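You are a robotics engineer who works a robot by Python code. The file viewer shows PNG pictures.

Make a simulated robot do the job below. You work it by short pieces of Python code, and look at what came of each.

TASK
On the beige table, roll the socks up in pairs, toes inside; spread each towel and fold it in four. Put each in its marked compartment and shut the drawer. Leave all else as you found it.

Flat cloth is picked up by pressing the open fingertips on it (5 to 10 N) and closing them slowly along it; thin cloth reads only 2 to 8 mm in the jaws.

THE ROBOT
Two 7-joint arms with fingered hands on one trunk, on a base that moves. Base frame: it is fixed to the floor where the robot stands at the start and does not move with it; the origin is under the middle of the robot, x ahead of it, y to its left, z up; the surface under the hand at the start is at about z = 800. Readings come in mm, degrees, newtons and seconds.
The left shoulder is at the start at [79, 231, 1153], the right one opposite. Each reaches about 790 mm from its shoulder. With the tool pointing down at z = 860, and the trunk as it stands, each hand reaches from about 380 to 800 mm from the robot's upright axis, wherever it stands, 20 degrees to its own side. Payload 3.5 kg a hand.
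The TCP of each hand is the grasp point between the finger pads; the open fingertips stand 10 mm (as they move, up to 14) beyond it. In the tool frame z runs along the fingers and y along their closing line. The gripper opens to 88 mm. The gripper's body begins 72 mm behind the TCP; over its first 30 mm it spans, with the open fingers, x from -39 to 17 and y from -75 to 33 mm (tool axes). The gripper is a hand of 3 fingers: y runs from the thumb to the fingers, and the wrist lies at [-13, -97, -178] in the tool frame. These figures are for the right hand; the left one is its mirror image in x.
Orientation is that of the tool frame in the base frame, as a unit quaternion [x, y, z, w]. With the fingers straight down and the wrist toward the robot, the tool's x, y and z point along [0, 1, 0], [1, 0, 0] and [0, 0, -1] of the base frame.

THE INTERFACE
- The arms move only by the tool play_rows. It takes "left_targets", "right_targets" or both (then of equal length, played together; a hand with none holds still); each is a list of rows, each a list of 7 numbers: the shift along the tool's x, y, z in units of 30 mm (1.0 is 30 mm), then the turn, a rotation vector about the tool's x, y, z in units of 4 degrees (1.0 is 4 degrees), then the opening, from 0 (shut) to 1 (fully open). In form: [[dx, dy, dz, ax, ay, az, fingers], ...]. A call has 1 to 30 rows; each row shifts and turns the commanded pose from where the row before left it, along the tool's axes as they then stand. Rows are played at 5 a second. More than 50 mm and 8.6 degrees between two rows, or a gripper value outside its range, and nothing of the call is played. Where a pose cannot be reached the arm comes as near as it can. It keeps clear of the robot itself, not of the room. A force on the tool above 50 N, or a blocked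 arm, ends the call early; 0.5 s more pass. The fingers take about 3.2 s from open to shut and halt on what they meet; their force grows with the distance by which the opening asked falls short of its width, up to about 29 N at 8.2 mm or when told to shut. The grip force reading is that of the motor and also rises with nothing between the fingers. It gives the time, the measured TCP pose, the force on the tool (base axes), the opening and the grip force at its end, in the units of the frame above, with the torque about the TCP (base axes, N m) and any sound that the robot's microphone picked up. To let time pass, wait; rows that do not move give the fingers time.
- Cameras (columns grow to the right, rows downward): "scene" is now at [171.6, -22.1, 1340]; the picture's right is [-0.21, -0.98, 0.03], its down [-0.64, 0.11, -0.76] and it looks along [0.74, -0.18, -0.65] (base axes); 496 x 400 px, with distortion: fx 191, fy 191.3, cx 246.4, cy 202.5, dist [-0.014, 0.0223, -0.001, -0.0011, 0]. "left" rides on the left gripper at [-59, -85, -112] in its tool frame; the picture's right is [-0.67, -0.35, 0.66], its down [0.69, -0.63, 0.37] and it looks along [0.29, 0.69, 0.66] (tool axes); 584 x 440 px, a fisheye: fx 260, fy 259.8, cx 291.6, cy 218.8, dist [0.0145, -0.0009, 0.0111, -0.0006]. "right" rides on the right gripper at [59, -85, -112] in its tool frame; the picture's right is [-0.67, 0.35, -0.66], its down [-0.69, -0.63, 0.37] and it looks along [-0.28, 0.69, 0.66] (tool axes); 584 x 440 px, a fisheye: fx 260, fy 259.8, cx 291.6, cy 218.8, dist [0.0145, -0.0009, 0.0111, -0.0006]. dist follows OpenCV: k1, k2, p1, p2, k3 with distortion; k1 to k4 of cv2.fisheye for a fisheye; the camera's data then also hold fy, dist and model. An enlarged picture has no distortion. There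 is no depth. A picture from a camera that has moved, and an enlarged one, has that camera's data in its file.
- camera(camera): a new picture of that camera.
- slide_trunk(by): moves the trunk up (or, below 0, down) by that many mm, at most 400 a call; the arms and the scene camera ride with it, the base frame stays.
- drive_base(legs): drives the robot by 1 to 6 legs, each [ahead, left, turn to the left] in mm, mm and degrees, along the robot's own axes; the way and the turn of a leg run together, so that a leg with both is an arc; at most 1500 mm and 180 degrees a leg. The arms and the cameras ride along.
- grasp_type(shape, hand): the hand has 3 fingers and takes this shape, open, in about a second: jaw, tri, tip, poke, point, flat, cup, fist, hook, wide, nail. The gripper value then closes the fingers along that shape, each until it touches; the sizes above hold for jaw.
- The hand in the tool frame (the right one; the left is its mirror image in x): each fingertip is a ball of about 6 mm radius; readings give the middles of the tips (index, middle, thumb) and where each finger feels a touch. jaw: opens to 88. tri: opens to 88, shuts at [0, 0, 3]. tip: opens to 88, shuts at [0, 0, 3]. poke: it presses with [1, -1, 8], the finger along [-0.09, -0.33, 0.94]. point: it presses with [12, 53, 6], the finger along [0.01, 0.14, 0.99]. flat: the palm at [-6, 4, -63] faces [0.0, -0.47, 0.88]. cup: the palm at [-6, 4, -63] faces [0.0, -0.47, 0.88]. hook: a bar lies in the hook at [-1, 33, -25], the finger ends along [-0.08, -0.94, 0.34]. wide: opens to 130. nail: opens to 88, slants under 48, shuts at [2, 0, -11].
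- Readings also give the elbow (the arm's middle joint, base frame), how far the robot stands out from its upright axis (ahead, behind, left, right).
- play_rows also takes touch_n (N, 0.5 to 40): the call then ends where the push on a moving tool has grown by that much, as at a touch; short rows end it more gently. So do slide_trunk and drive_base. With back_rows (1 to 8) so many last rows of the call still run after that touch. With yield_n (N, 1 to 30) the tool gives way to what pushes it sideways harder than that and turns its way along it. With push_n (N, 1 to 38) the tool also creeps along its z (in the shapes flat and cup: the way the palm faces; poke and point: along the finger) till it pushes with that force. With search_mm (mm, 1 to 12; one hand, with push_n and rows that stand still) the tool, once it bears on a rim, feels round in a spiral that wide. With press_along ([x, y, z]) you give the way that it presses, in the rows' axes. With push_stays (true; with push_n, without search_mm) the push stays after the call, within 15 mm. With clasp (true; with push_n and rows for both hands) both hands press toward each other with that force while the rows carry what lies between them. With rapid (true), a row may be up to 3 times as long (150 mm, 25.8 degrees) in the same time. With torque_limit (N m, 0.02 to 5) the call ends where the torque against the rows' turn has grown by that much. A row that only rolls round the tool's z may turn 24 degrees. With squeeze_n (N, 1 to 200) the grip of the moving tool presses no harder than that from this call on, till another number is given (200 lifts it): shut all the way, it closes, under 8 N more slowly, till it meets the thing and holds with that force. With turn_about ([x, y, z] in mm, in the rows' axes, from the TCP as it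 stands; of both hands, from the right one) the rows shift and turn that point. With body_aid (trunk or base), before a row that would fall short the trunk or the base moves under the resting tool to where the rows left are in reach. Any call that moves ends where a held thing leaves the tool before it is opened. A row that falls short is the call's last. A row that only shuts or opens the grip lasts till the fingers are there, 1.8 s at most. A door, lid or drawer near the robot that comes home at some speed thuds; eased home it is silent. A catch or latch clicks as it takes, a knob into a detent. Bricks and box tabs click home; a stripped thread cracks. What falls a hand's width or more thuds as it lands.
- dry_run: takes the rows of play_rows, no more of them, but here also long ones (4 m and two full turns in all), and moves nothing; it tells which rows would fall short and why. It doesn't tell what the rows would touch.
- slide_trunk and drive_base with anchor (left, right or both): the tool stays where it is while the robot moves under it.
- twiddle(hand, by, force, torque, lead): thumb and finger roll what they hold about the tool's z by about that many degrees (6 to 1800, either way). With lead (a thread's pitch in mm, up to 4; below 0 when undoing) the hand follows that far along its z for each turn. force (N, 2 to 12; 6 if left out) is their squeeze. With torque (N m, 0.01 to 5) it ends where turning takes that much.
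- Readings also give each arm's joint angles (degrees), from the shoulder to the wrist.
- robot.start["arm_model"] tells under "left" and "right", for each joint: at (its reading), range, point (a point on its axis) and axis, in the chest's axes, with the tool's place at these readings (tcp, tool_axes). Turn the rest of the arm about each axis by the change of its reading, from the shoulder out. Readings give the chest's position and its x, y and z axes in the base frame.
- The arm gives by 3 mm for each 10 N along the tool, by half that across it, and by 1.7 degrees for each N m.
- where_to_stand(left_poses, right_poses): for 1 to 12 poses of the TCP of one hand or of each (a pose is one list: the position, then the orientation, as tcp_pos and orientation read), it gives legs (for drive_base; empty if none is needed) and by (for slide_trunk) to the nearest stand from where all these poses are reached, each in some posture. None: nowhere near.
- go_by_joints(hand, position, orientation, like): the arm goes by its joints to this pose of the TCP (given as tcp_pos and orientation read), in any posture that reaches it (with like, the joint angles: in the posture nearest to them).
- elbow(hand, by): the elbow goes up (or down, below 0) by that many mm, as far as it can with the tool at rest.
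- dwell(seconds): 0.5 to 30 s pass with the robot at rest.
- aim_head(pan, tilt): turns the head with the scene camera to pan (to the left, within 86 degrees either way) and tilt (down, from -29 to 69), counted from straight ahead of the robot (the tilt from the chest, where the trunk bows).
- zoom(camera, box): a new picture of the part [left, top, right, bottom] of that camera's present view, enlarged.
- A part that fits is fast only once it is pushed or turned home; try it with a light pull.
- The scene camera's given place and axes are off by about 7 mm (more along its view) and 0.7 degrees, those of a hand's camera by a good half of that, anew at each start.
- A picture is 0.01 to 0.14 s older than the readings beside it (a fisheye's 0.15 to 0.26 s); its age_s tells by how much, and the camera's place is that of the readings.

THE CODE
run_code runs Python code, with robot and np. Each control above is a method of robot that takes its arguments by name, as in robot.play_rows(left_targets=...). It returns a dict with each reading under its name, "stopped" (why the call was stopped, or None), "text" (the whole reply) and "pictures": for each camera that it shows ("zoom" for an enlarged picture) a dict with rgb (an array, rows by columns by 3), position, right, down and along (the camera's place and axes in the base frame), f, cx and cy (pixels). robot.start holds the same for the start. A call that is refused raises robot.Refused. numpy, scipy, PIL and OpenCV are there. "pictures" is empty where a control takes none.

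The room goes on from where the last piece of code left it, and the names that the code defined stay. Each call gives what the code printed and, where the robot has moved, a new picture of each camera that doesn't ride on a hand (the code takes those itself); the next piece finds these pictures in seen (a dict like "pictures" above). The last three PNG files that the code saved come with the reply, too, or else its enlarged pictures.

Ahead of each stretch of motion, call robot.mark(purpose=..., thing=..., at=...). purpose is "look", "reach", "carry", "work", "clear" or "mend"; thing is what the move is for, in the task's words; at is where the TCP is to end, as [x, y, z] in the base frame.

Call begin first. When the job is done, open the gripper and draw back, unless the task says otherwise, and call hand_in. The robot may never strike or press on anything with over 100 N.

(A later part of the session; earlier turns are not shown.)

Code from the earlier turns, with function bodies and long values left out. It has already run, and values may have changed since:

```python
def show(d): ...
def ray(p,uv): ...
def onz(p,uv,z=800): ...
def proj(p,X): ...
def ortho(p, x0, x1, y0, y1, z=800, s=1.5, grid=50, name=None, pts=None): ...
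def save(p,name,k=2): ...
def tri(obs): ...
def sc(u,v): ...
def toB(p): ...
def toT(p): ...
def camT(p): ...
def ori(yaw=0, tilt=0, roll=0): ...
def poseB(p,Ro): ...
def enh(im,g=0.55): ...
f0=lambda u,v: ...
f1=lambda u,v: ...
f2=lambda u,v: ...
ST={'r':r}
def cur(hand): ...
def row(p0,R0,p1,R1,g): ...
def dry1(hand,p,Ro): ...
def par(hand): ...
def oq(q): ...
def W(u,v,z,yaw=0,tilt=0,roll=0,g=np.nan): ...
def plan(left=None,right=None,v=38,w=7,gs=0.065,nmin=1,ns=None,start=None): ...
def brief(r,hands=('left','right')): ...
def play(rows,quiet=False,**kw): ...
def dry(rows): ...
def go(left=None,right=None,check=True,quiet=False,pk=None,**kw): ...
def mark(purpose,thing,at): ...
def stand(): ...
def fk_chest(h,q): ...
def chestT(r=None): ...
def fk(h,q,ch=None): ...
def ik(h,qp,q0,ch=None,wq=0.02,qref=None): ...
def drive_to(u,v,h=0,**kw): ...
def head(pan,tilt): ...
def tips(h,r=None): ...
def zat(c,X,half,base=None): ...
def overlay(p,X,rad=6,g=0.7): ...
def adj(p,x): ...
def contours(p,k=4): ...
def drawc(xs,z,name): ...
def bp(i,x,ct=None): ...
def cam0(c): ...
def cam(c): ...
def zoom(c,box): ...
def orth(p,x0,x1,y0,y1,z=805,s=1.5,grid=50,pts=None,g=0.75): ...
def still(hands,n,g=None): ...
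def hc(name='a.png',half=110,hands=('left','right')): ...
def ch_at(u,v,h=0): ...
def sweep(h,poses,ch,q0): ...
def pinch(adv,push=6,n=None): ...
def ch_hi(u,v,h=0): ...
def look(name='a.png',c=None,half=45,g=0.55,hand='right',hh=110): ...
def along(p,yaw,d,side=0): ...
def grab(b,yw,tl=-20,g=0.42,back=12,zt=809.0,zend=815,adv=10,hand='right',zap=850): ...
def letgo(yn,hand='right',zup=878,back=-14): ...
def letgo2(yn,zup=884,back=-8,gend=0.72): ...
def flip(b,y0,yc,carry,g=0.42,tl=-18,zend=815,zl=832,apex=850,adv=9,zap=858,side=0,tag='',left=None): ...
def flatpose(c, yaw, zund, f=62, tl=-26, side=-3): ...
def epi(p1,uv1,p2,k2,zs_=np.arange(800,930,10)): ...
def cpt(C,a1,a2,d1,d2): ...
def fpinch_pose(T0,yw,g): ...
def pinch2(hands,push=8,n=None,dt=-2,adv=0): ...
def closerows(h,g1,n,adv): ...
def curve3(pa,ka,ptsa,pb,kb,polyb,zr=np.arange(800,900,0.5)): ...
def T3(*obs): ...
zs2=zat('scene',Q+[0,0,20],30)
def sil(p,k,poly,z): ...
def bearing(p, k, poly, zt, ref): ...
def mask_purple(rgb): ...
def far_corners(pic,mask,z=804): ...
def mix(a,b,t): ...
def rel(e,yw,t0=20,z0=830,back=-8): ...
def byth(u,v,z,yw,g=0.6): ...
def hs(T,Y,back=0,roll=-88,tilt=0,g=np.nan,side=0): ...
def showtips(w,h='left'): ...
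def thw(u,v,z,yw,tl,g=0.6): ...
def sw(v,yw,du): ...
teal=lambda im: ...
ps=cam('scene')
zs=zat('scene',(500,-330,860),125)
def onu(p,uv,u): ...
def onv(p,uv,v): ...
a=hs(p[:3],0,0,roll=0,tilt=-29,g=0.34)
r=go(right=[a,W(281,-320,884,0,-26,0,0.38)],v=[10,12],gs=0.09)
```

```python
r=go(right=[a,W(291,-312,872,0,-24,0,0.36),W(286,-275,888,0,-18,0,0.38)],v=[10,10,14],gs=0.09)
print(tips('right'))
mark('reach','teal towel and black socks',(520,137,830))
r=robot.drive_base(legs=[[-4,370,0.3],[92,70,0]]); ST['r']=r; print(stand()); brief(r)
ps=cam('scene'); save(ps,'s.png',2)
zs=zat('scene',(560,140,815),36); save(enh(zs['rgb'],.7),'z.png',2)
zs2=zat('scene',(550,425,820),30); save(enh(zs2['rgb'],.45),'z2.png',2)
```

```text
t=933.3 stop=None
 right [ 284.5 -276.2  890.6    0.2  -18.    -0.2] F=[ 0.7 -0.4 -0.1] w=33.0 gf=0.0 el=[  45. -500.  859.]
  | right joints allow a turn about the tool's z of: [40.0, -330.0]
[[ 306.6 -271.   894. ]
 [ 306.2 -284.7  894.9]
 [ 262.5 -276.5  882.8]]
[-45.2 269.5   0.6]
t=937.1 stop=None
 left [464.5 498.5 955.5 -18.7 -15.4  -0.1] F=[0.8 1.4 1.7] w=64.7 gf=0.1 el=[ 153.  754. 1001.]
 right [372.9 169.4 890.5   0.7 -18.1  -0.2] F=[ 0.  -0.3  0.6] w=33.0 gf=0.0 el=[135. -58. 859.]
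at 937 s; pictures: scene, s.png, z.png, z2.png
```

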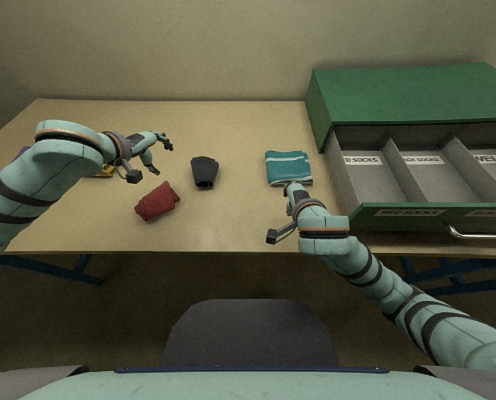

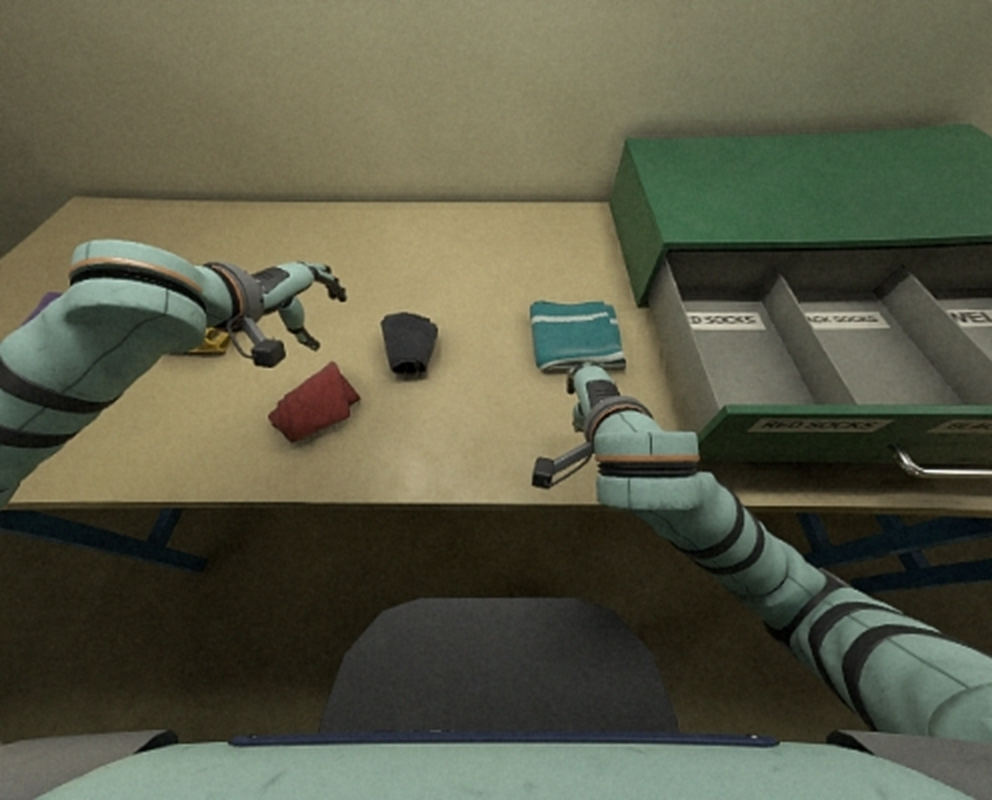

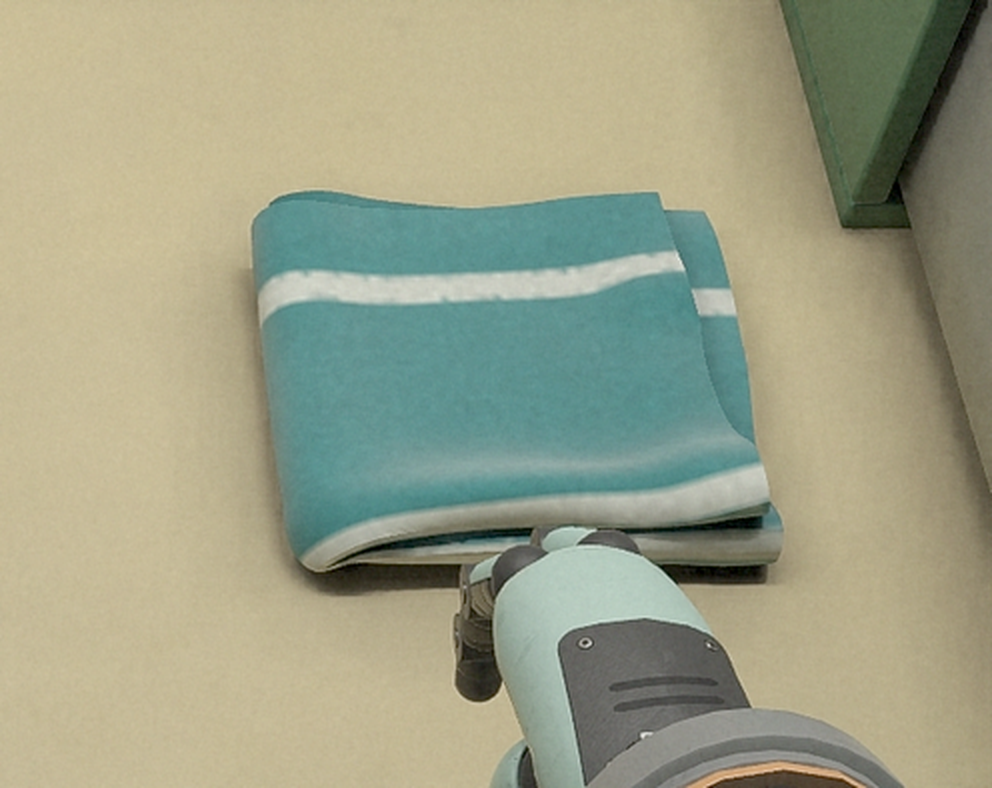

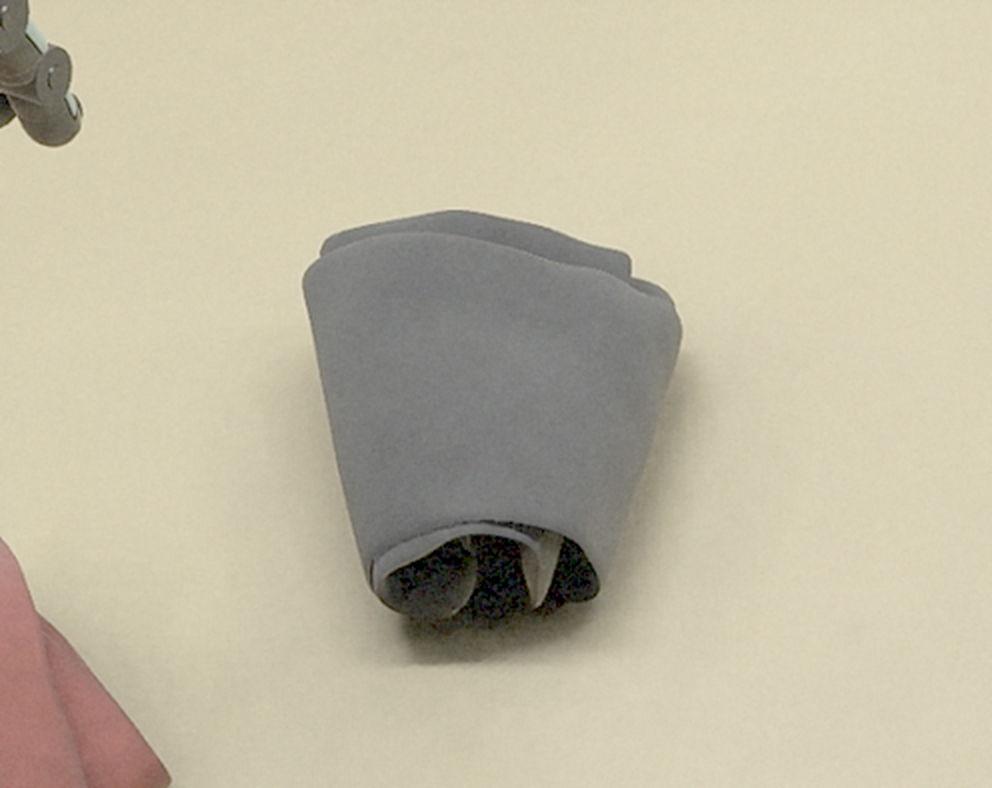

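```python
zr=zat('right',(520,135,815),70); save(enh(zr['rgb'],.7),'r.png',1.5)
zl=zat('left',(540,425,820),55); save(enh(zl['rgb'],.4),'l.png',1.5)
zr2=zat('right',(520,425,820),35); save(enh(zr2['rgb'],.4),'r2.png',1.5)
```

```text
at 937 s; pictures: r.png, l.png, r2.png
```

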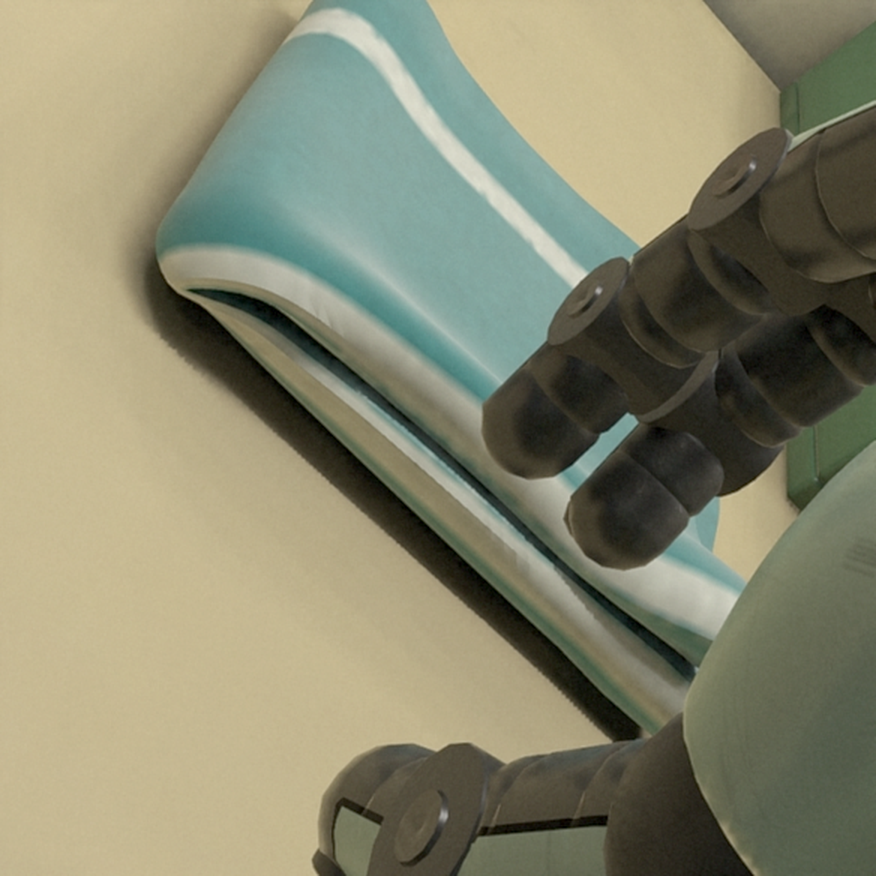

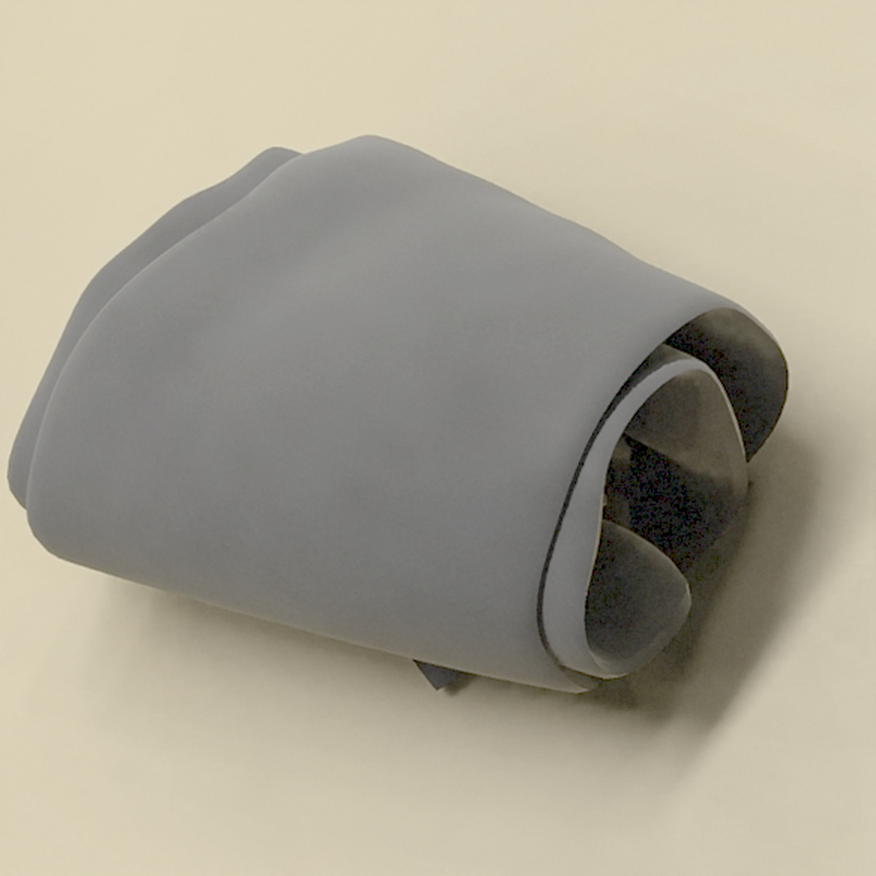

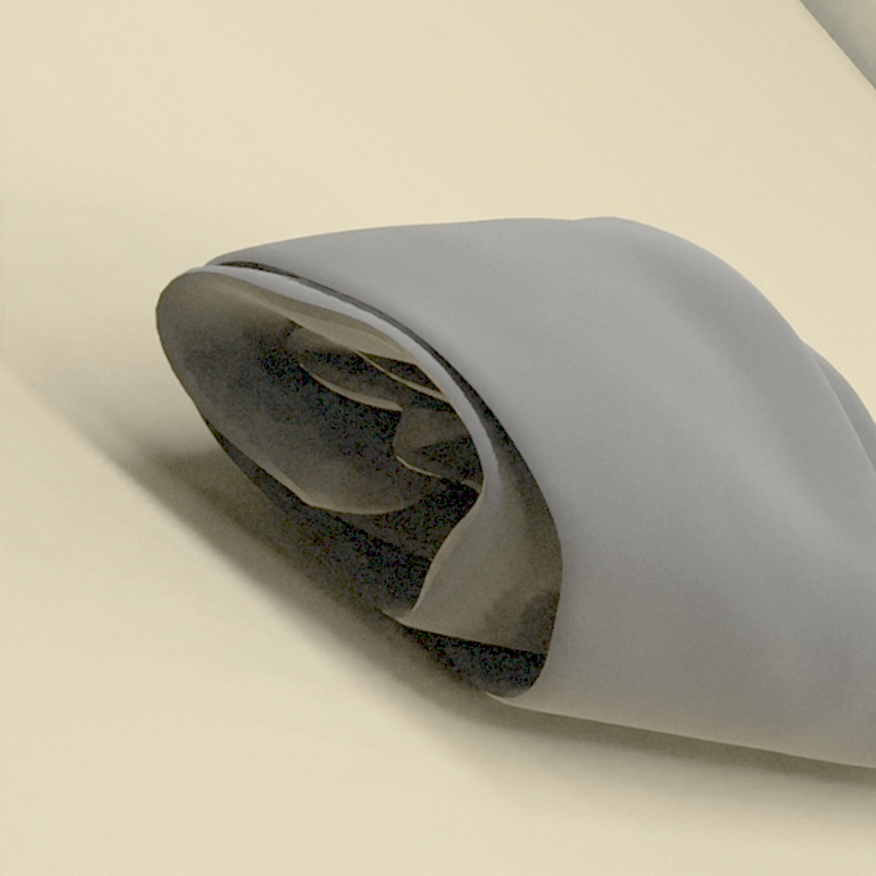

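```python
print('left side',onz(zs2,np.array([(304,282),(330,430),(368,575)])/2,828).round(0).tolist())
print('right side',onz(zs2,np.array([(681,330),(645,450),(601,580)])/2,828).round(0).tolist())
print('left side L',onz(zl,np.array([(50,553),(300,628),(580,692)])/1.5,820).round(0).tolist())
T3((zs2,2,(490,521)),(zl,1.5,(600,425)),(zr2,1.5,(400,325)))
T3((zs2,2,(455,211)),(zl,1.5,(105,265)))
print('cuff corner',onz(zl,np.array([(437,688)])/1.5,803))
print('teal'); T3((zs,2,(318,570)),(zr,1.5,(178,290)))
lo=curve3(zr,1.5,[(300,385),(420,495),(540,610),(640,700)],zs,2,[(330,568),(400,556),(500,556),(660,551),(780,547)],zr=np.arange(800,850,.5))
hi=curve3(zr,1.5,[(320,310),(440,410),(680,600)],zs,2,[(320,555),(380,525),(480,512),(600,510),(690,505),(765,485)],zr=np.arange(800,860,.5))
print(onz(zs,np.array([(330,592),(450,588),(700,583),(768,582)])/2,800).round(0))
```

```text
left side [[586.0, 480.0, 828.0], [534.0, 465.0, 828.0], [487.0, 448.0, 828.0]]
right side [[569.0, 378.0, 828.0], [528.0, 383.0, 828.0], [486.0, 390.0, 828.0]]
left side L [[591.0, 477.0, 820.0], [531.0, 463.0, 820.0], [485.0, 449.0, 820.0]]
[485.8 417.9 848.8] [4.3 1.9 2.8]
[574.2 430.4 863.9] [0.9 0.9]
cuff corner [[516.8 457.7 803. ]]
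teal
[497.9 198.4 808.1] [1.8 1.8]
(300, 385) [503.9 166.1 807.5] 1.2
(420, 495) [504.2 132.7 808. ] 1.2
(540, 610) [507.   94.9 806. ] 0.5
(640, 700) [509.2  62.2 805.5] 1.2
(320, 310) [506.2 174.8 821.5] 1.2
(440, 410) [509.2 143.1 822.5] 1.1
(680, 600) [510.4  77.5 829.5] 0.7
[[496. 196. 800.]
 [497. 159. 800.]
 [499.  81. 800.]
 [500.  60. 800.]]
at 937 s; pictures: none, as the robot has not moved
```

```python
gT=0.56; tlT=-24; ywT=2
tA=thw(491,132,806.5,ywT,tlT,gT); print(tA,showtips(tA,'right'))
rows=plan(right=[tA+np.array([-6,0,35,0,0,0,0]),tA])
d=robot.dry_run(right_targets=rows['right']); print(d['text']); print(d.keys())
print(ST['r']['right_joint angles'])
```

```text
[518.2 132.9 820.8   2.  -24.    0.    0.6] [[547.  139.  831. ]
 [547.7 125.  830.5]
 [491.  132.  806.5]]
every row is in reach
right fingertips at the last pose, as now bent (base frame): [[553.0, 66.0, 827.0], [552.0, 52.0, 826.0], [511.0, 65.0, 809.0]]
dict_keys(['stopped', 'text', 'every row is in reach', 'right fingertips at the last pose, as now bent (base frame)', 'pictures'])
[25.4, 23.1, -38.8, 140.9, 29.9, -125.2, 90.0]
at 937 s; pictures: scene
```

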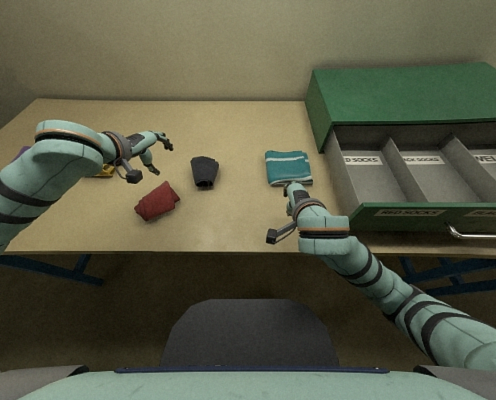

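```python
def seg_box(a,b,lo,hi):
    P=np.linspace(a,b,30); d=np.maximum(np.maximum(np.array(lo)-P,P-np.array(hi)),0); return np.linalg.norm(d,axis=1).min()
PANEL=((333,-650,810),(350,7,940))
def armclear(h,poses,ch=None,q0=None):
    ch=ch or chestT(); q=np.array(q0 if q0 is not None else ST['r'][h+'_joint angles'],float)
    cur_=None
    for w in poses:
        q,e=ik(h,w,q,ch,wq=0.03); p,Ro,pts,ax=fk(h,q,ch)
        print(w[:6].round(0),'err %.1f'%e,'el',pts[3].round(0),'wr',pts[5].round(0),pts[6].round(0),'clear %.0f %.0f'%(seg_box(pts[3],pts[5],*PANEL),seg_box(pts[6],p+Ro@[-11,-40,-90],*PANEL)),q.round(0))
    return q
p0=par('right')
q=armclear('right',[mix(p0,tA,t) for t in (0,.5,1)])
```

```text
[373. 169. 890.   1. -18.  -0.] err 0.0 el [136. -59. 861.] wr [ 226.  156. 1030.] [271. 156. 998.] clear 157 155 [  26.   24.  -39.  140.   30. -124.   90.]
[446. 151. 856.   1. -21.  -0.] err 0.0 el [ 160. -102.  892.] wr [292. 135. 987.] [338. 136. 958.] clear 99 130 [ 30.  34. -39. 126.  23. -99.  86.]
[518. 133. 821.   2. -24.   0.] err 0.0 el [ 184. -112.  914.] wr [358. 115. 944.] [406. 116. 917.] clear 46 123 [ 36.  37. -42. 110.  16. -77.  84.]
at 937 s; pictures: none, as the robot has not moved
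```

```python
r=robot.elbow(hand='right',by=170); ST['r']=r; brief(r,('right',))
p0=par('right')
q=armclear('right',[mix(p0,tA,t) for t in (0,.5,1)])
```

```text
t=938.4 stop=None
 right [373.7 169.  889.5   0.4 -18.3  -0.1] F=[ 1.3 -1.4 -0.1] w=33.2 gf=0.1 el=[ 264. -129. 1022.]
[374. 169. 890.   0. -18.  -0.] err 0.0 el [ 264. -129. 1024.] wr [ 226.  156. 1028.] [271. 156. 997.] clear 109 155 [  62.   50.  -74.  142.   53. -128.  140.]
[446. 151. 855.   1. -21.  -0.] err 0.0 el [ 263. -144. 1048.] wr [292. 135. 986.] [339. 136. 957.] clear 90 130 [  65.   54.  -80.  128.   35. -100.  128.]
[518. 133. 821.   2. -24.   0.] err 0.0 el [ 269. -137. 1050.] wr [358. 115. 944.] [406. 116. 917.] clear 46 123 [ 67.  53. -84. 111.  23. -80. 123.]
at 938 s; pictures: scene
```

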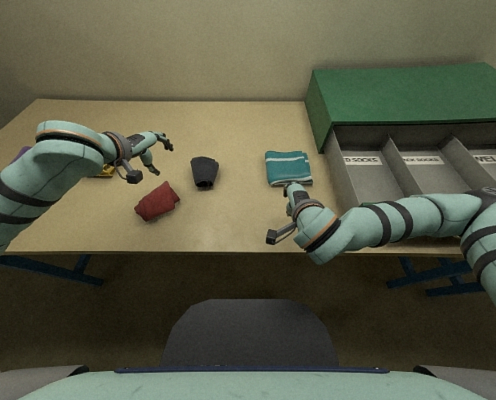

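```python
for yw_,tl_ in [(-12,-18),(-20,-18),(-20,-22),(-28,-22)]:
    w=thw(491,140,806.5,yw_,tl_,gT); q=armclear('right',[w])
```

```text
[519. 134. 818. -12. -18.   0.] err 0.0 el [ 280. -110. 1031.] wr [372. 152. 957.] [416. 143. 926.] clear 56 151 [ 66.  46. -77. 107.  40. -97. 129.]
[518. 130. 818. -20. -18.   0.] err 0.0 el [ 283.  -96. 1019.] wr [375. 169. 957.] [418. 153. 926.] clear 54 161 [  65.   43.  -75.  105.   45. -108.  136.]
[517. 131. 820. -20. -22.   0.] err 0.0 el [ 283.  -94. 1017.] wr [366. 172. 948.] [410. 156. 920.] clear 51 161 [  65.   43.  -77.  105.   42. -111.  140.]
[515. 127. 820. -28. -22.   0.] err 0.0 el [ 283.  -79. 1002.] wr [371. 189. 948.] [413. 167. 920.] clear 48 172 [  64.   39.  -73.  103.   48. -122.  147.]
at 938 s; pictures: none, as the robot has not moved
```

```python
def family(h,w,q0,ch=None,steps=(-30,-20,-10,0,10,20,30,40)):
    ch=ch or chestT()
    for s in steps:
        qq=np.array(q0,float); qq[0]+=s; qq[2]-=s*(1 if h=='right' else 1); qq[6]+=s
        q,e=ik(h,w,qq,ch,wq=0.03); p,Ro,pts,ax=fk(h,q,ch)
        print(s,'err %.1f'%e,'el',pts[3].round(0),'wr',pts[5].round(0),'clear %.0f'%seg_box(pts[3],pts[5],*PANEL),q.round(0))
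w=thw(491,136,806.5,-4,-20,gT)
family('right',w,[67,53,-84,111,23,-80,123])
print('base 380')
family('right',w,[67,53,-84,111,23,-80,123],ch=ch_at(-45,380))
```

```text
-30 err 0.0 el [ 217. -113.  943.] wr [367. 132. 953.] clear 37 [ 44.  40. -50. 108.  25. -88.  98.]
-20 err 0.0 el [ 238. -124.  975.] wr [367. 132. 953.] clear 35 [ 51.  45. -60. 108.  28. -88. 107.]
-10 err 0.0 el [ 258. -128. 1010.] wr [367. 132. 953.] clear 42 [ 59.  48. -70. 109.  30. -88. 116.]
0 err 0.0 el [ 277. -124. 1046.] wr [367. 132. 953.] clear 55 [ 68.  50. -81. 109.  33. -87. 125.]
10 err 0.0 el [ 294. -114. 1082.] wr [367. 132. 953.] clear 69 [ 77.  51. -93. 109.  34. -85. 133.]
20 err 0.0 el [ 308.  -98. 1115.] wr [367. 132. 953.] clear 83 [  86.   50. -104.  109.   36.  -83.  141.]
30 err 0.0 el [ 320.  -75. 1147.] wr [367. 132. 953.] clear 95 [  95.   47. -115.  109.   37.  -81.  149.]
40 err 0.0 el [ 328.  -47. 1174.] wr [367. 132. 953.] clear 106 [ 102.   43. -125.  108.   38.  -78.  157.]
base 380
-30 err 0.0 el [176. -80. 990.] wr [367. 132. 953.] clear 65 [ 39.  58. -48. 111.  25. -71.  94.]
-20 err 0.0 el [ 194.  -86. 1024.] wr [367. 132. 953.] clear 66 [ 47.  63. -59. 111.  25. -70. 103.]
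-10 err 0.0 el [ 211.  -86. 1056.] wr [367. 132. 953.] clear 72 [ 57.  66. -72. 111.  25. -69. 112.]
0 err 0.0 el [ 228.  -81. 1086.] wr [367. 132. 953.] clear 79 [ 66.  67. -85. 111.  24. -68. 121.]
10 err 0.0 el [ 244.  -71. 1115.] wr [367. 132. 953.] clear 88 [ 76.  67. -98. 111.  23. -67. 129.]
20 err 0.0 el [ 260.  -56. 1142.] wr [367. 132. 953.] clear 98 [  86.   65. -110.  111.   22.  -66.  138.]
30 err 0.0 el [ 276.  -35. 1168.] wr [367. 132. 953.] clear 107 [  95.   62. -123.  111.   21.  -66.  147.]
40 err 0.0 el [ 292.   -8. 1192.] wr [367. 132. 953.] clear 114 [ 103.   57. -134.  111.   20.  -65.  157.]
at 938 s; pictures: none, as the robot has not moved
```

```python
r=robot.elbow(hand='right',by=100); ST['r']=r; brief(r,('right',))
tlT=-22; ywT=-2
tA=thw(490,134,806.5,ywT,tlT,gT)
ywB=-84; bB=(537,466)
tB=thw(*along(bB,ywB,-9),808,ywB,-10,1.0); print(tB,showtips(tB))
mark('reach','teal towel and black socks',tA)
r=go(right=[tA+np.array([-8,0,42,0,0,0,0])],left=[tB+np.array([0,0,62,0,0,0,0])],gs=0.08)
q=armclear('right',[par('right'),tA])
hc('a.png',130)
```

```text
t=939.4 stop=None
 right [373.8 169.3 890.3   0.5 -18.3  -0. ] F=[ 0.8 -0.8  0.8] w=33.2 gf=0.1 el=[ 308. -102. 1128.]
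[541.2 426.3 818.7 -84.  -10.    0.    1. ] [[541.4 376.4 824.9]
 [555.3 377.8 824.4]
 [536.1 475.  808. ]]
t=942.3 stop=None
 left [541.6 424.  880.7 -84.1  -9.9   0. ] F=[-0.2  3.4  1.4] w=84.9 gf=0.1 el=[ 269.  646. 1004.]
 right [509.1 132.4 861.2  -2.  -21.6  -0.1] F=[ 0.9 -0.3  0.1] w=48.4 gf=0.1 el=[ 299. -118. 1137.]
  | left joints allow a turn about the tool's z of: [50.0, -150.0]
  | right joints allow a turn about the tool's z of: [90.0, -340.0]
[509. 132. 861.  -2. -22.  -0.] err 0.0 el [ 301. -117. 1136.] wr [353. 125. 991.] [400. 124. 962.] clear 104 129 [  89.   55. -102.  117.   38.  -86.  139.]
[518. 133. 820.  -2. -22.   0.] err 0.0 el [ 305. -106. 1108.] wr [361. 126. 948.] [408. 124. 920.] clear 74 131 [  84.   51. -103.  110.   32.  -83.  140.]
at 942 s; pictures: scene, a.png
```

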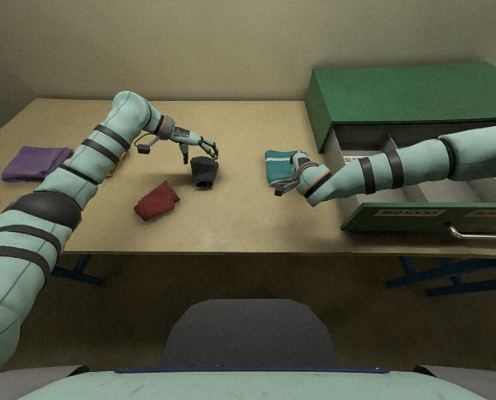

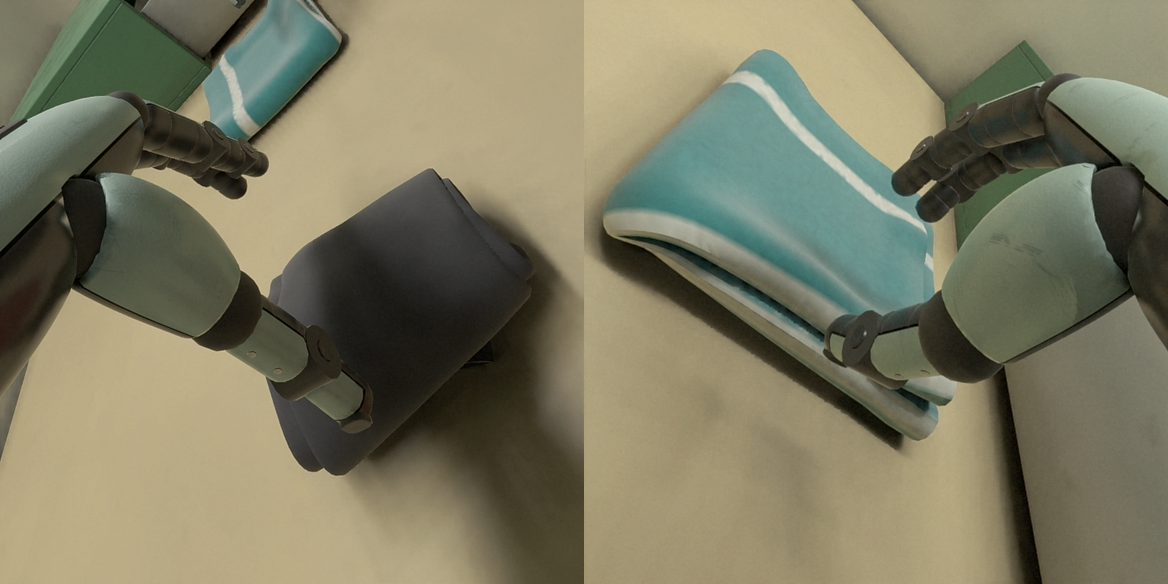

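```python
tB2=tB.copy(); tB2[4]=-6; tB2[2]=816
r=go(right=[tA+np.array([-2,0,12,0,0,0,0]),tA],left=[tB+np.array([0,0,14,0,0,0,0]),tB2],v=[14,7],pk=dict(touch_n=14))
print(tips('right'),tips('left'))
hc('a.png',120)
```

```text
t=945.4 stop=None
 left [540.7 426.6 816.5 -83.7  -6.    0.1] F=[0.5 1.4 1.4] w=85.1 gf=0.1 el=[264. 631. 982.]
 right [516.8 133.5 821.8  -2.1 -21.9  -0.1] F=[-0.6 -0.5  4.8] w=47.7 gf=0.0 el=[ 303. -109. 1110.]
  | right_touch: [-, -, [2.3, -34.0, 10.0]]
  | left joints allow a turn about the tool's z of: [40.0, -200.0]
  | right joints allow a turn about the tool's z of: [100.0, -330.0]
[[546.1 137.8 830.7]
 [546.9 121.3 830.7]
 [489.8 134.5 808.3]] [[540.9 378.  818.6]
 [555.6 378.9 817.2]
 [535.1 475.5 809.6]]
at 945 s; pictures: scene, a.png
```

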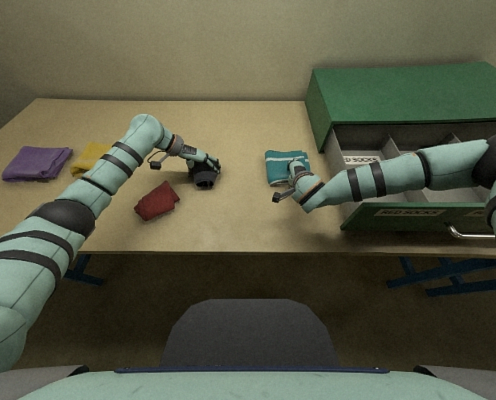

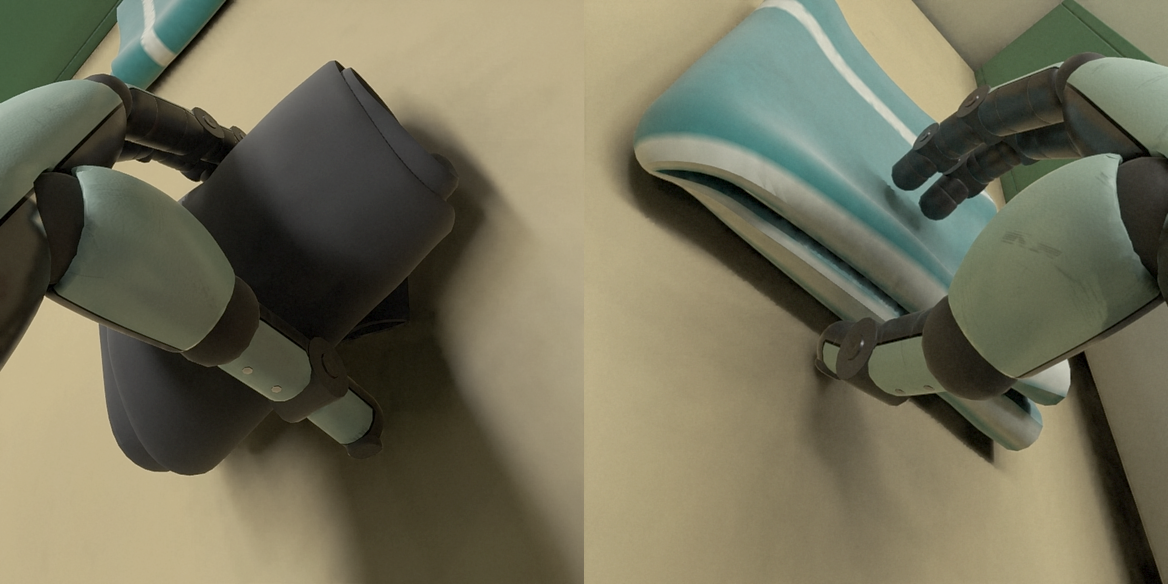

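```python
w1=thw(493,134,807.4,ywT,-15,0.56); w2=thw(512,133.5,807.8,ywT,-21,0.33); w3=thw(526,133,808.8,ywT,-25,0.15); w4=w3.copy(); w4[6]=0
l0=par('left'); l1=W(541,426,815.5,ywB,-3,0,0.82); l2=W(541,426,816,ywB,-2,0,0.52); l3=W(541,426,816.5,ywB,-2,0,0.3); l4=l3.copy(); l4[6]=0.24
r=go(right=[w1,w2,w3,w4,w4],left=[l1,l2,l3,l4,l4],ns=[3,5,4,3,2])
hc('a.png',120)
```

```text
t=950.5 stop=None
 left [541.5 425.9 816.1 -84.1  -2.1  -0.2] F=[1.7 1.5 2.3] w=17.4 gf=0.8 el=[270. 627. 989.]
 right [537.5 133.3 816.2  -1.5 -25.3  -0. ] F=[-0.2 -0.7  4.8] w=6.8 gf=29.2 el=[ 305. -104. 1100.]
  | left_mean force: [1.9, 1.54, 2.24]
  | right_mean force: [-0.03, -0.17, 4.32]
  | left joints allow a turn about the tool's z of: [40.0, -190.0]
  | right joints allow a turn about the tool's z of: [100.0, -330.0]
at 951 s; pictures: scene, a.png
```

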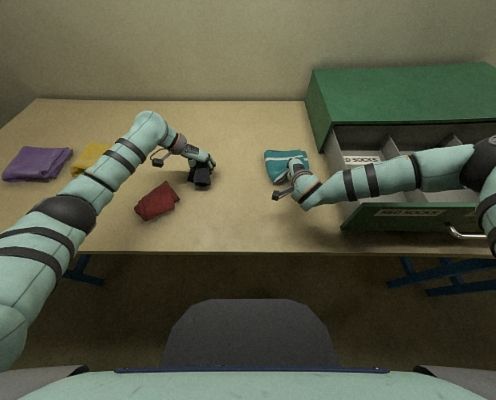

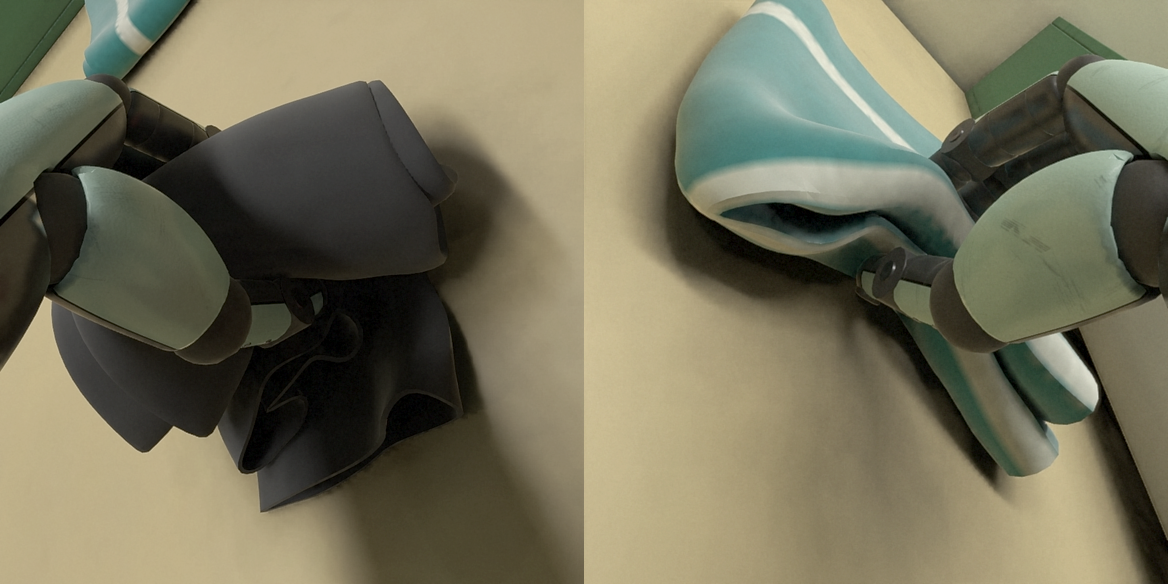

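```python
l5=l4.copy(); l5[6]=0.13
mark('carry','teal towel and black socks',(550,100,1070))
Rw=[w4+np.array([2,0,10,0,-2,0,0]),W(560,133,900,0,-40,0,0),W(565,110,1062,0,-45,0,0)]
Lw=[l5,W(538,424,880,ywB+4,-2,0,0.13),W(530,400,1050,-35,-8,0,0.13)]
print(dry(plan(right=Rw,left=Lw)))
r=go(right=Rw,left=Lw,v=[6,18,28],gs=0.05)
ps=cam('scene'); save(ps,'s.png',2)
hc('a.png',170)
```

```text
(True, 'every row is in reach')
t=954.5 stop=None
 left [ 528.5  399.7 1049.9  -35.3   -8.4    0.1] F=[-1.   2.7 -0.5] w=10.1 gf=1.1 el=[ 272.  690. 1101.]
 right [ 564.9  107.6 1059.9   -0.3  -44.9    0.4] F=[ 1.1 -0.5 -1.8] w=5.7 gf=28.9 el=[ 263. -154. 1216.]
  | left joints allow a turn about the tool's z of: [100.0, -90.0]
  | right joints allow a turn about the tool's z of: [40.0, -320.0]
at 956 s; pictures: scene, s.png, a.png
```

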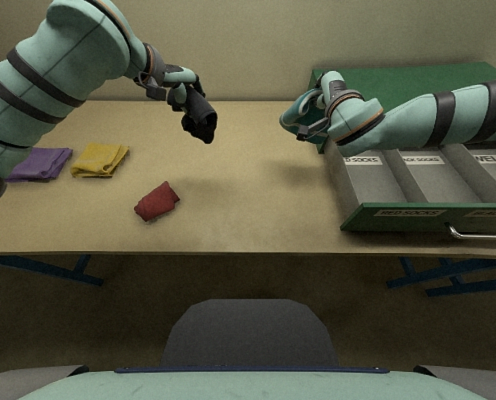

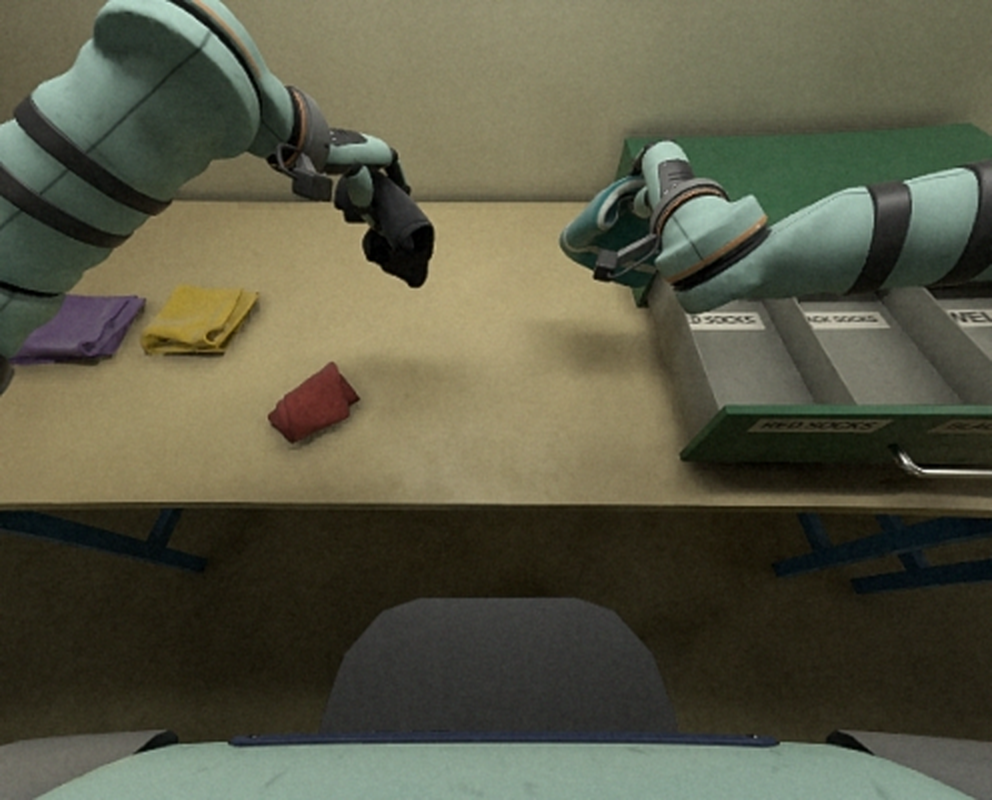

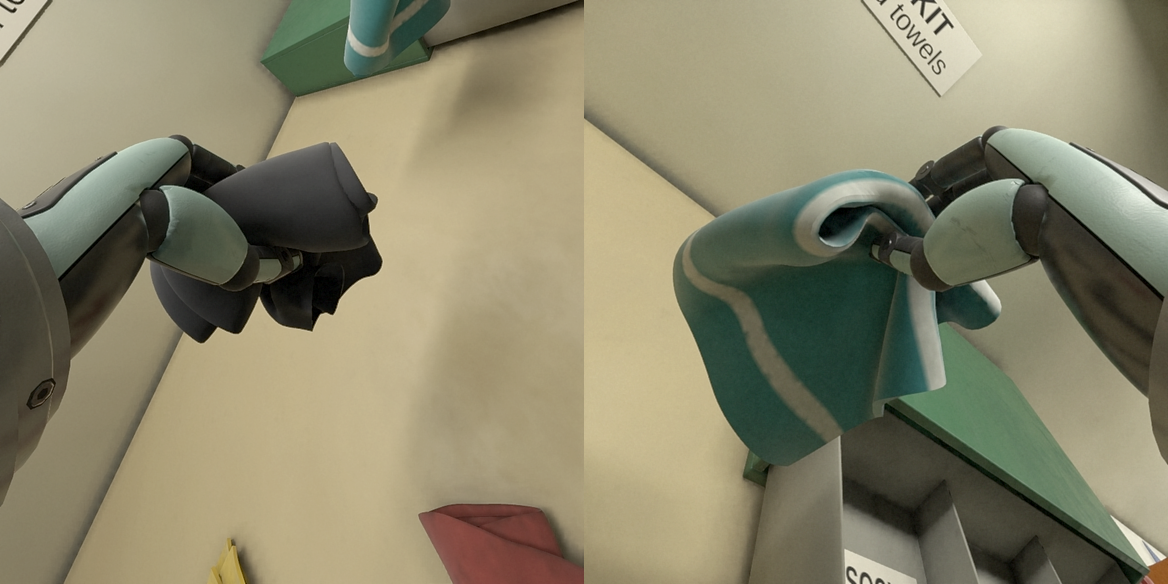

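```python
zr=zat('right',(590,110,1000),150); save(enh(zr['rgb'],.6),'r.png',1.5)
zl=zat('left',(590,110,1000),60); save(enh(zl['rgb'],.6),'l.png',1.5)
zs=zat('scene',(590,110,1000),40); save(enh(zs['rgb'],.6),'z.png',2)
```

```text
at 956 s; pictures: r.png, l.png, z.png
```

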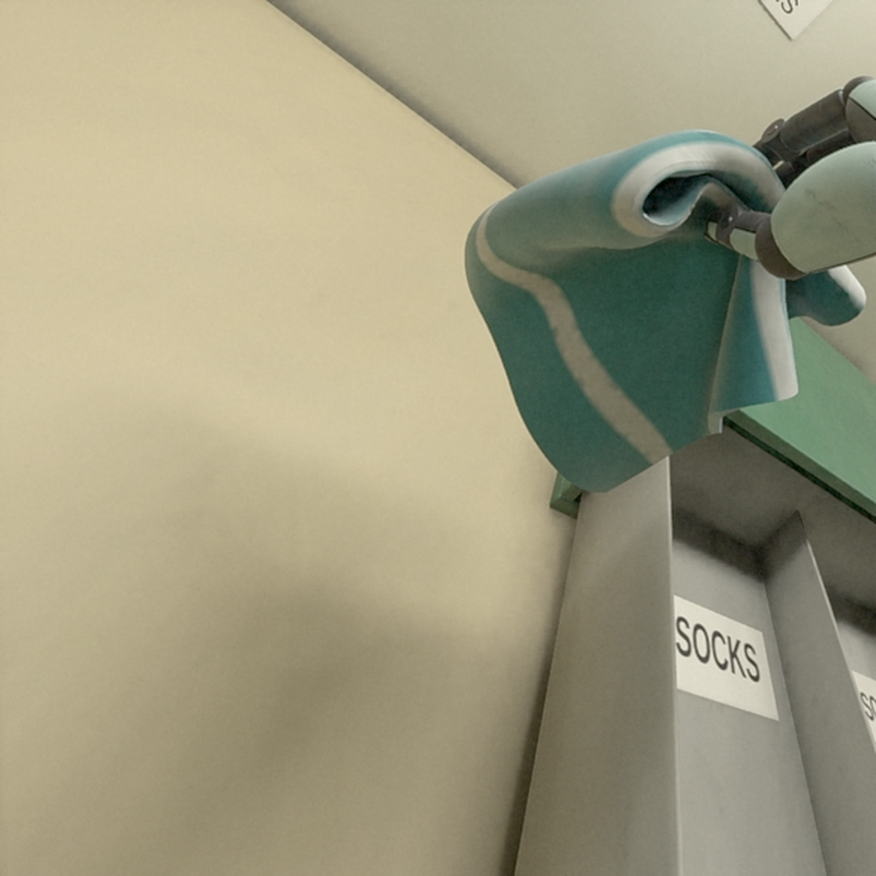

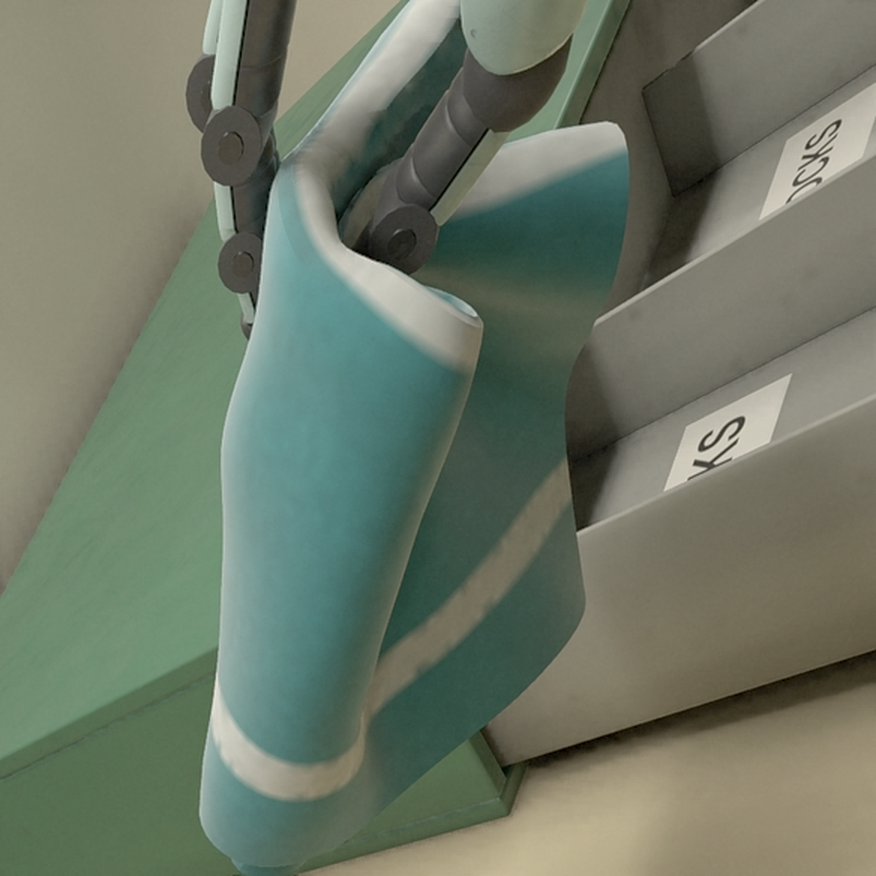

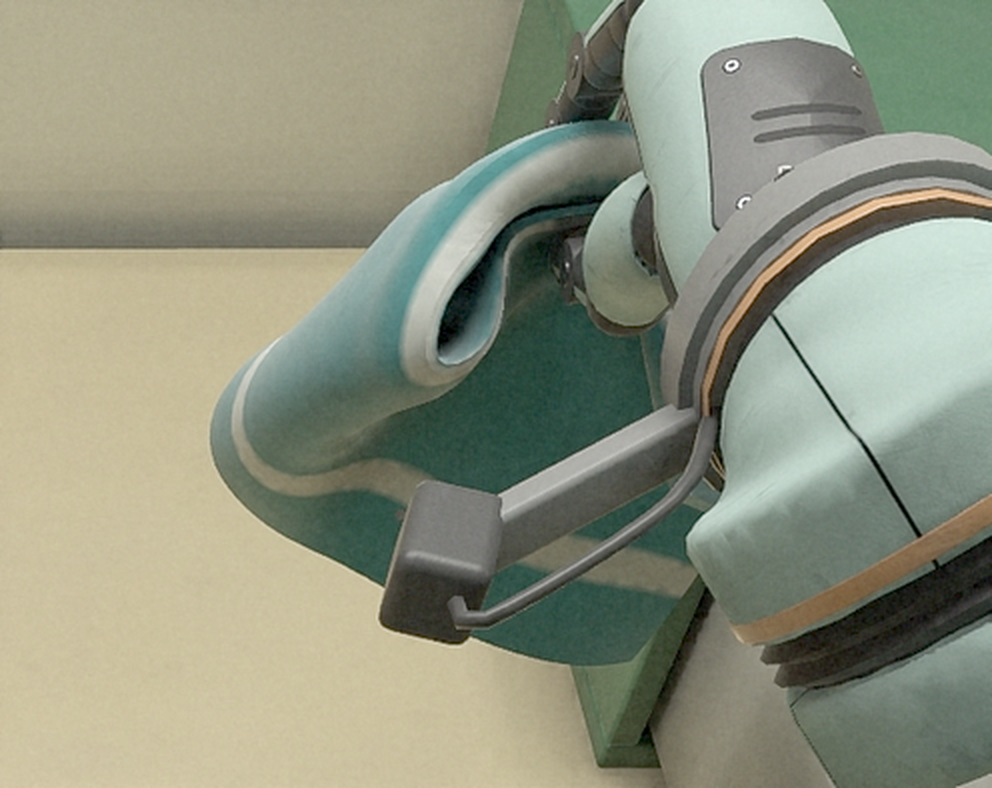

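```python
tcp=par('right')[:3]
for n,a,b in [('stripe right end',(660,455),(570,480)),('far right corner',(598,491),(584,608)),('lower tube right end',(793,385),(620,135)),('spine near',(622,205),(478,335)),('spine stripe',(482,235),(300,785))]:
    X,e=tri([(zr,np.array(a)/1.5),(zl,np.array(b)/1.5)]); print(n,(X-tcp).round(0),np.round(e,1))
X,e=tri([(zs,np.array((212,440))/2),(zl,np.array((260,865))/1.5)]); print('spine far',(X-tcp).round(0),np.round(e,1))
```

```text
stripe right end [   1.  -64. -106.] [0.3 0.3]
far right corner [  10.  -60. -146.] [0.9 0.9]
lower tube right end [-41. -45. -24.] [2.6 2.6]
spine near [-41.  43. -11.] [0.3 0.3]
spine stripe [ 33.  65. -84.] [2.1 2.1]
spine far [ 55.  75. -96.] [1.9 1.9]
at 956 s; pictures: none, as the robot has not moved
```

```python
mark('carry','teal towel',(535,-530,852))
r=go(right=[W(590,135,1100,0,-45,0,0)],left=[W(510,360,1045,-22,-8,0,0.13)],v=20,quiet=True)
r=drive_to(-65,-400,0)
ps=cam('scene'); save(ps,'s.png',2)
zs=zat('scene',(520,-420,860),105); save(enh(zs['rgb'],.6),'z.png',2)
hc('a.png',200)
```

```text
stand [ -61.2 -405.4   -0.6]
t=961.0 stop=None
 left [ 488.3 -323.  1045.2  -23.2   -7.8   -0.2] F=[0.2 0.9 0.2] w=10.1 gf=0.9 el=[ 276.  -17. 1111.]
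 right [ 564.  -548.7 1100.2   -1.2  -45.    -0.2] F=[ 0.5  0.3 -1.5] w=5.5 gf=29.4 el=[ 245. -810. 1232.]
at 962 s; pictures: scene, s.png, z.png, a.png
```

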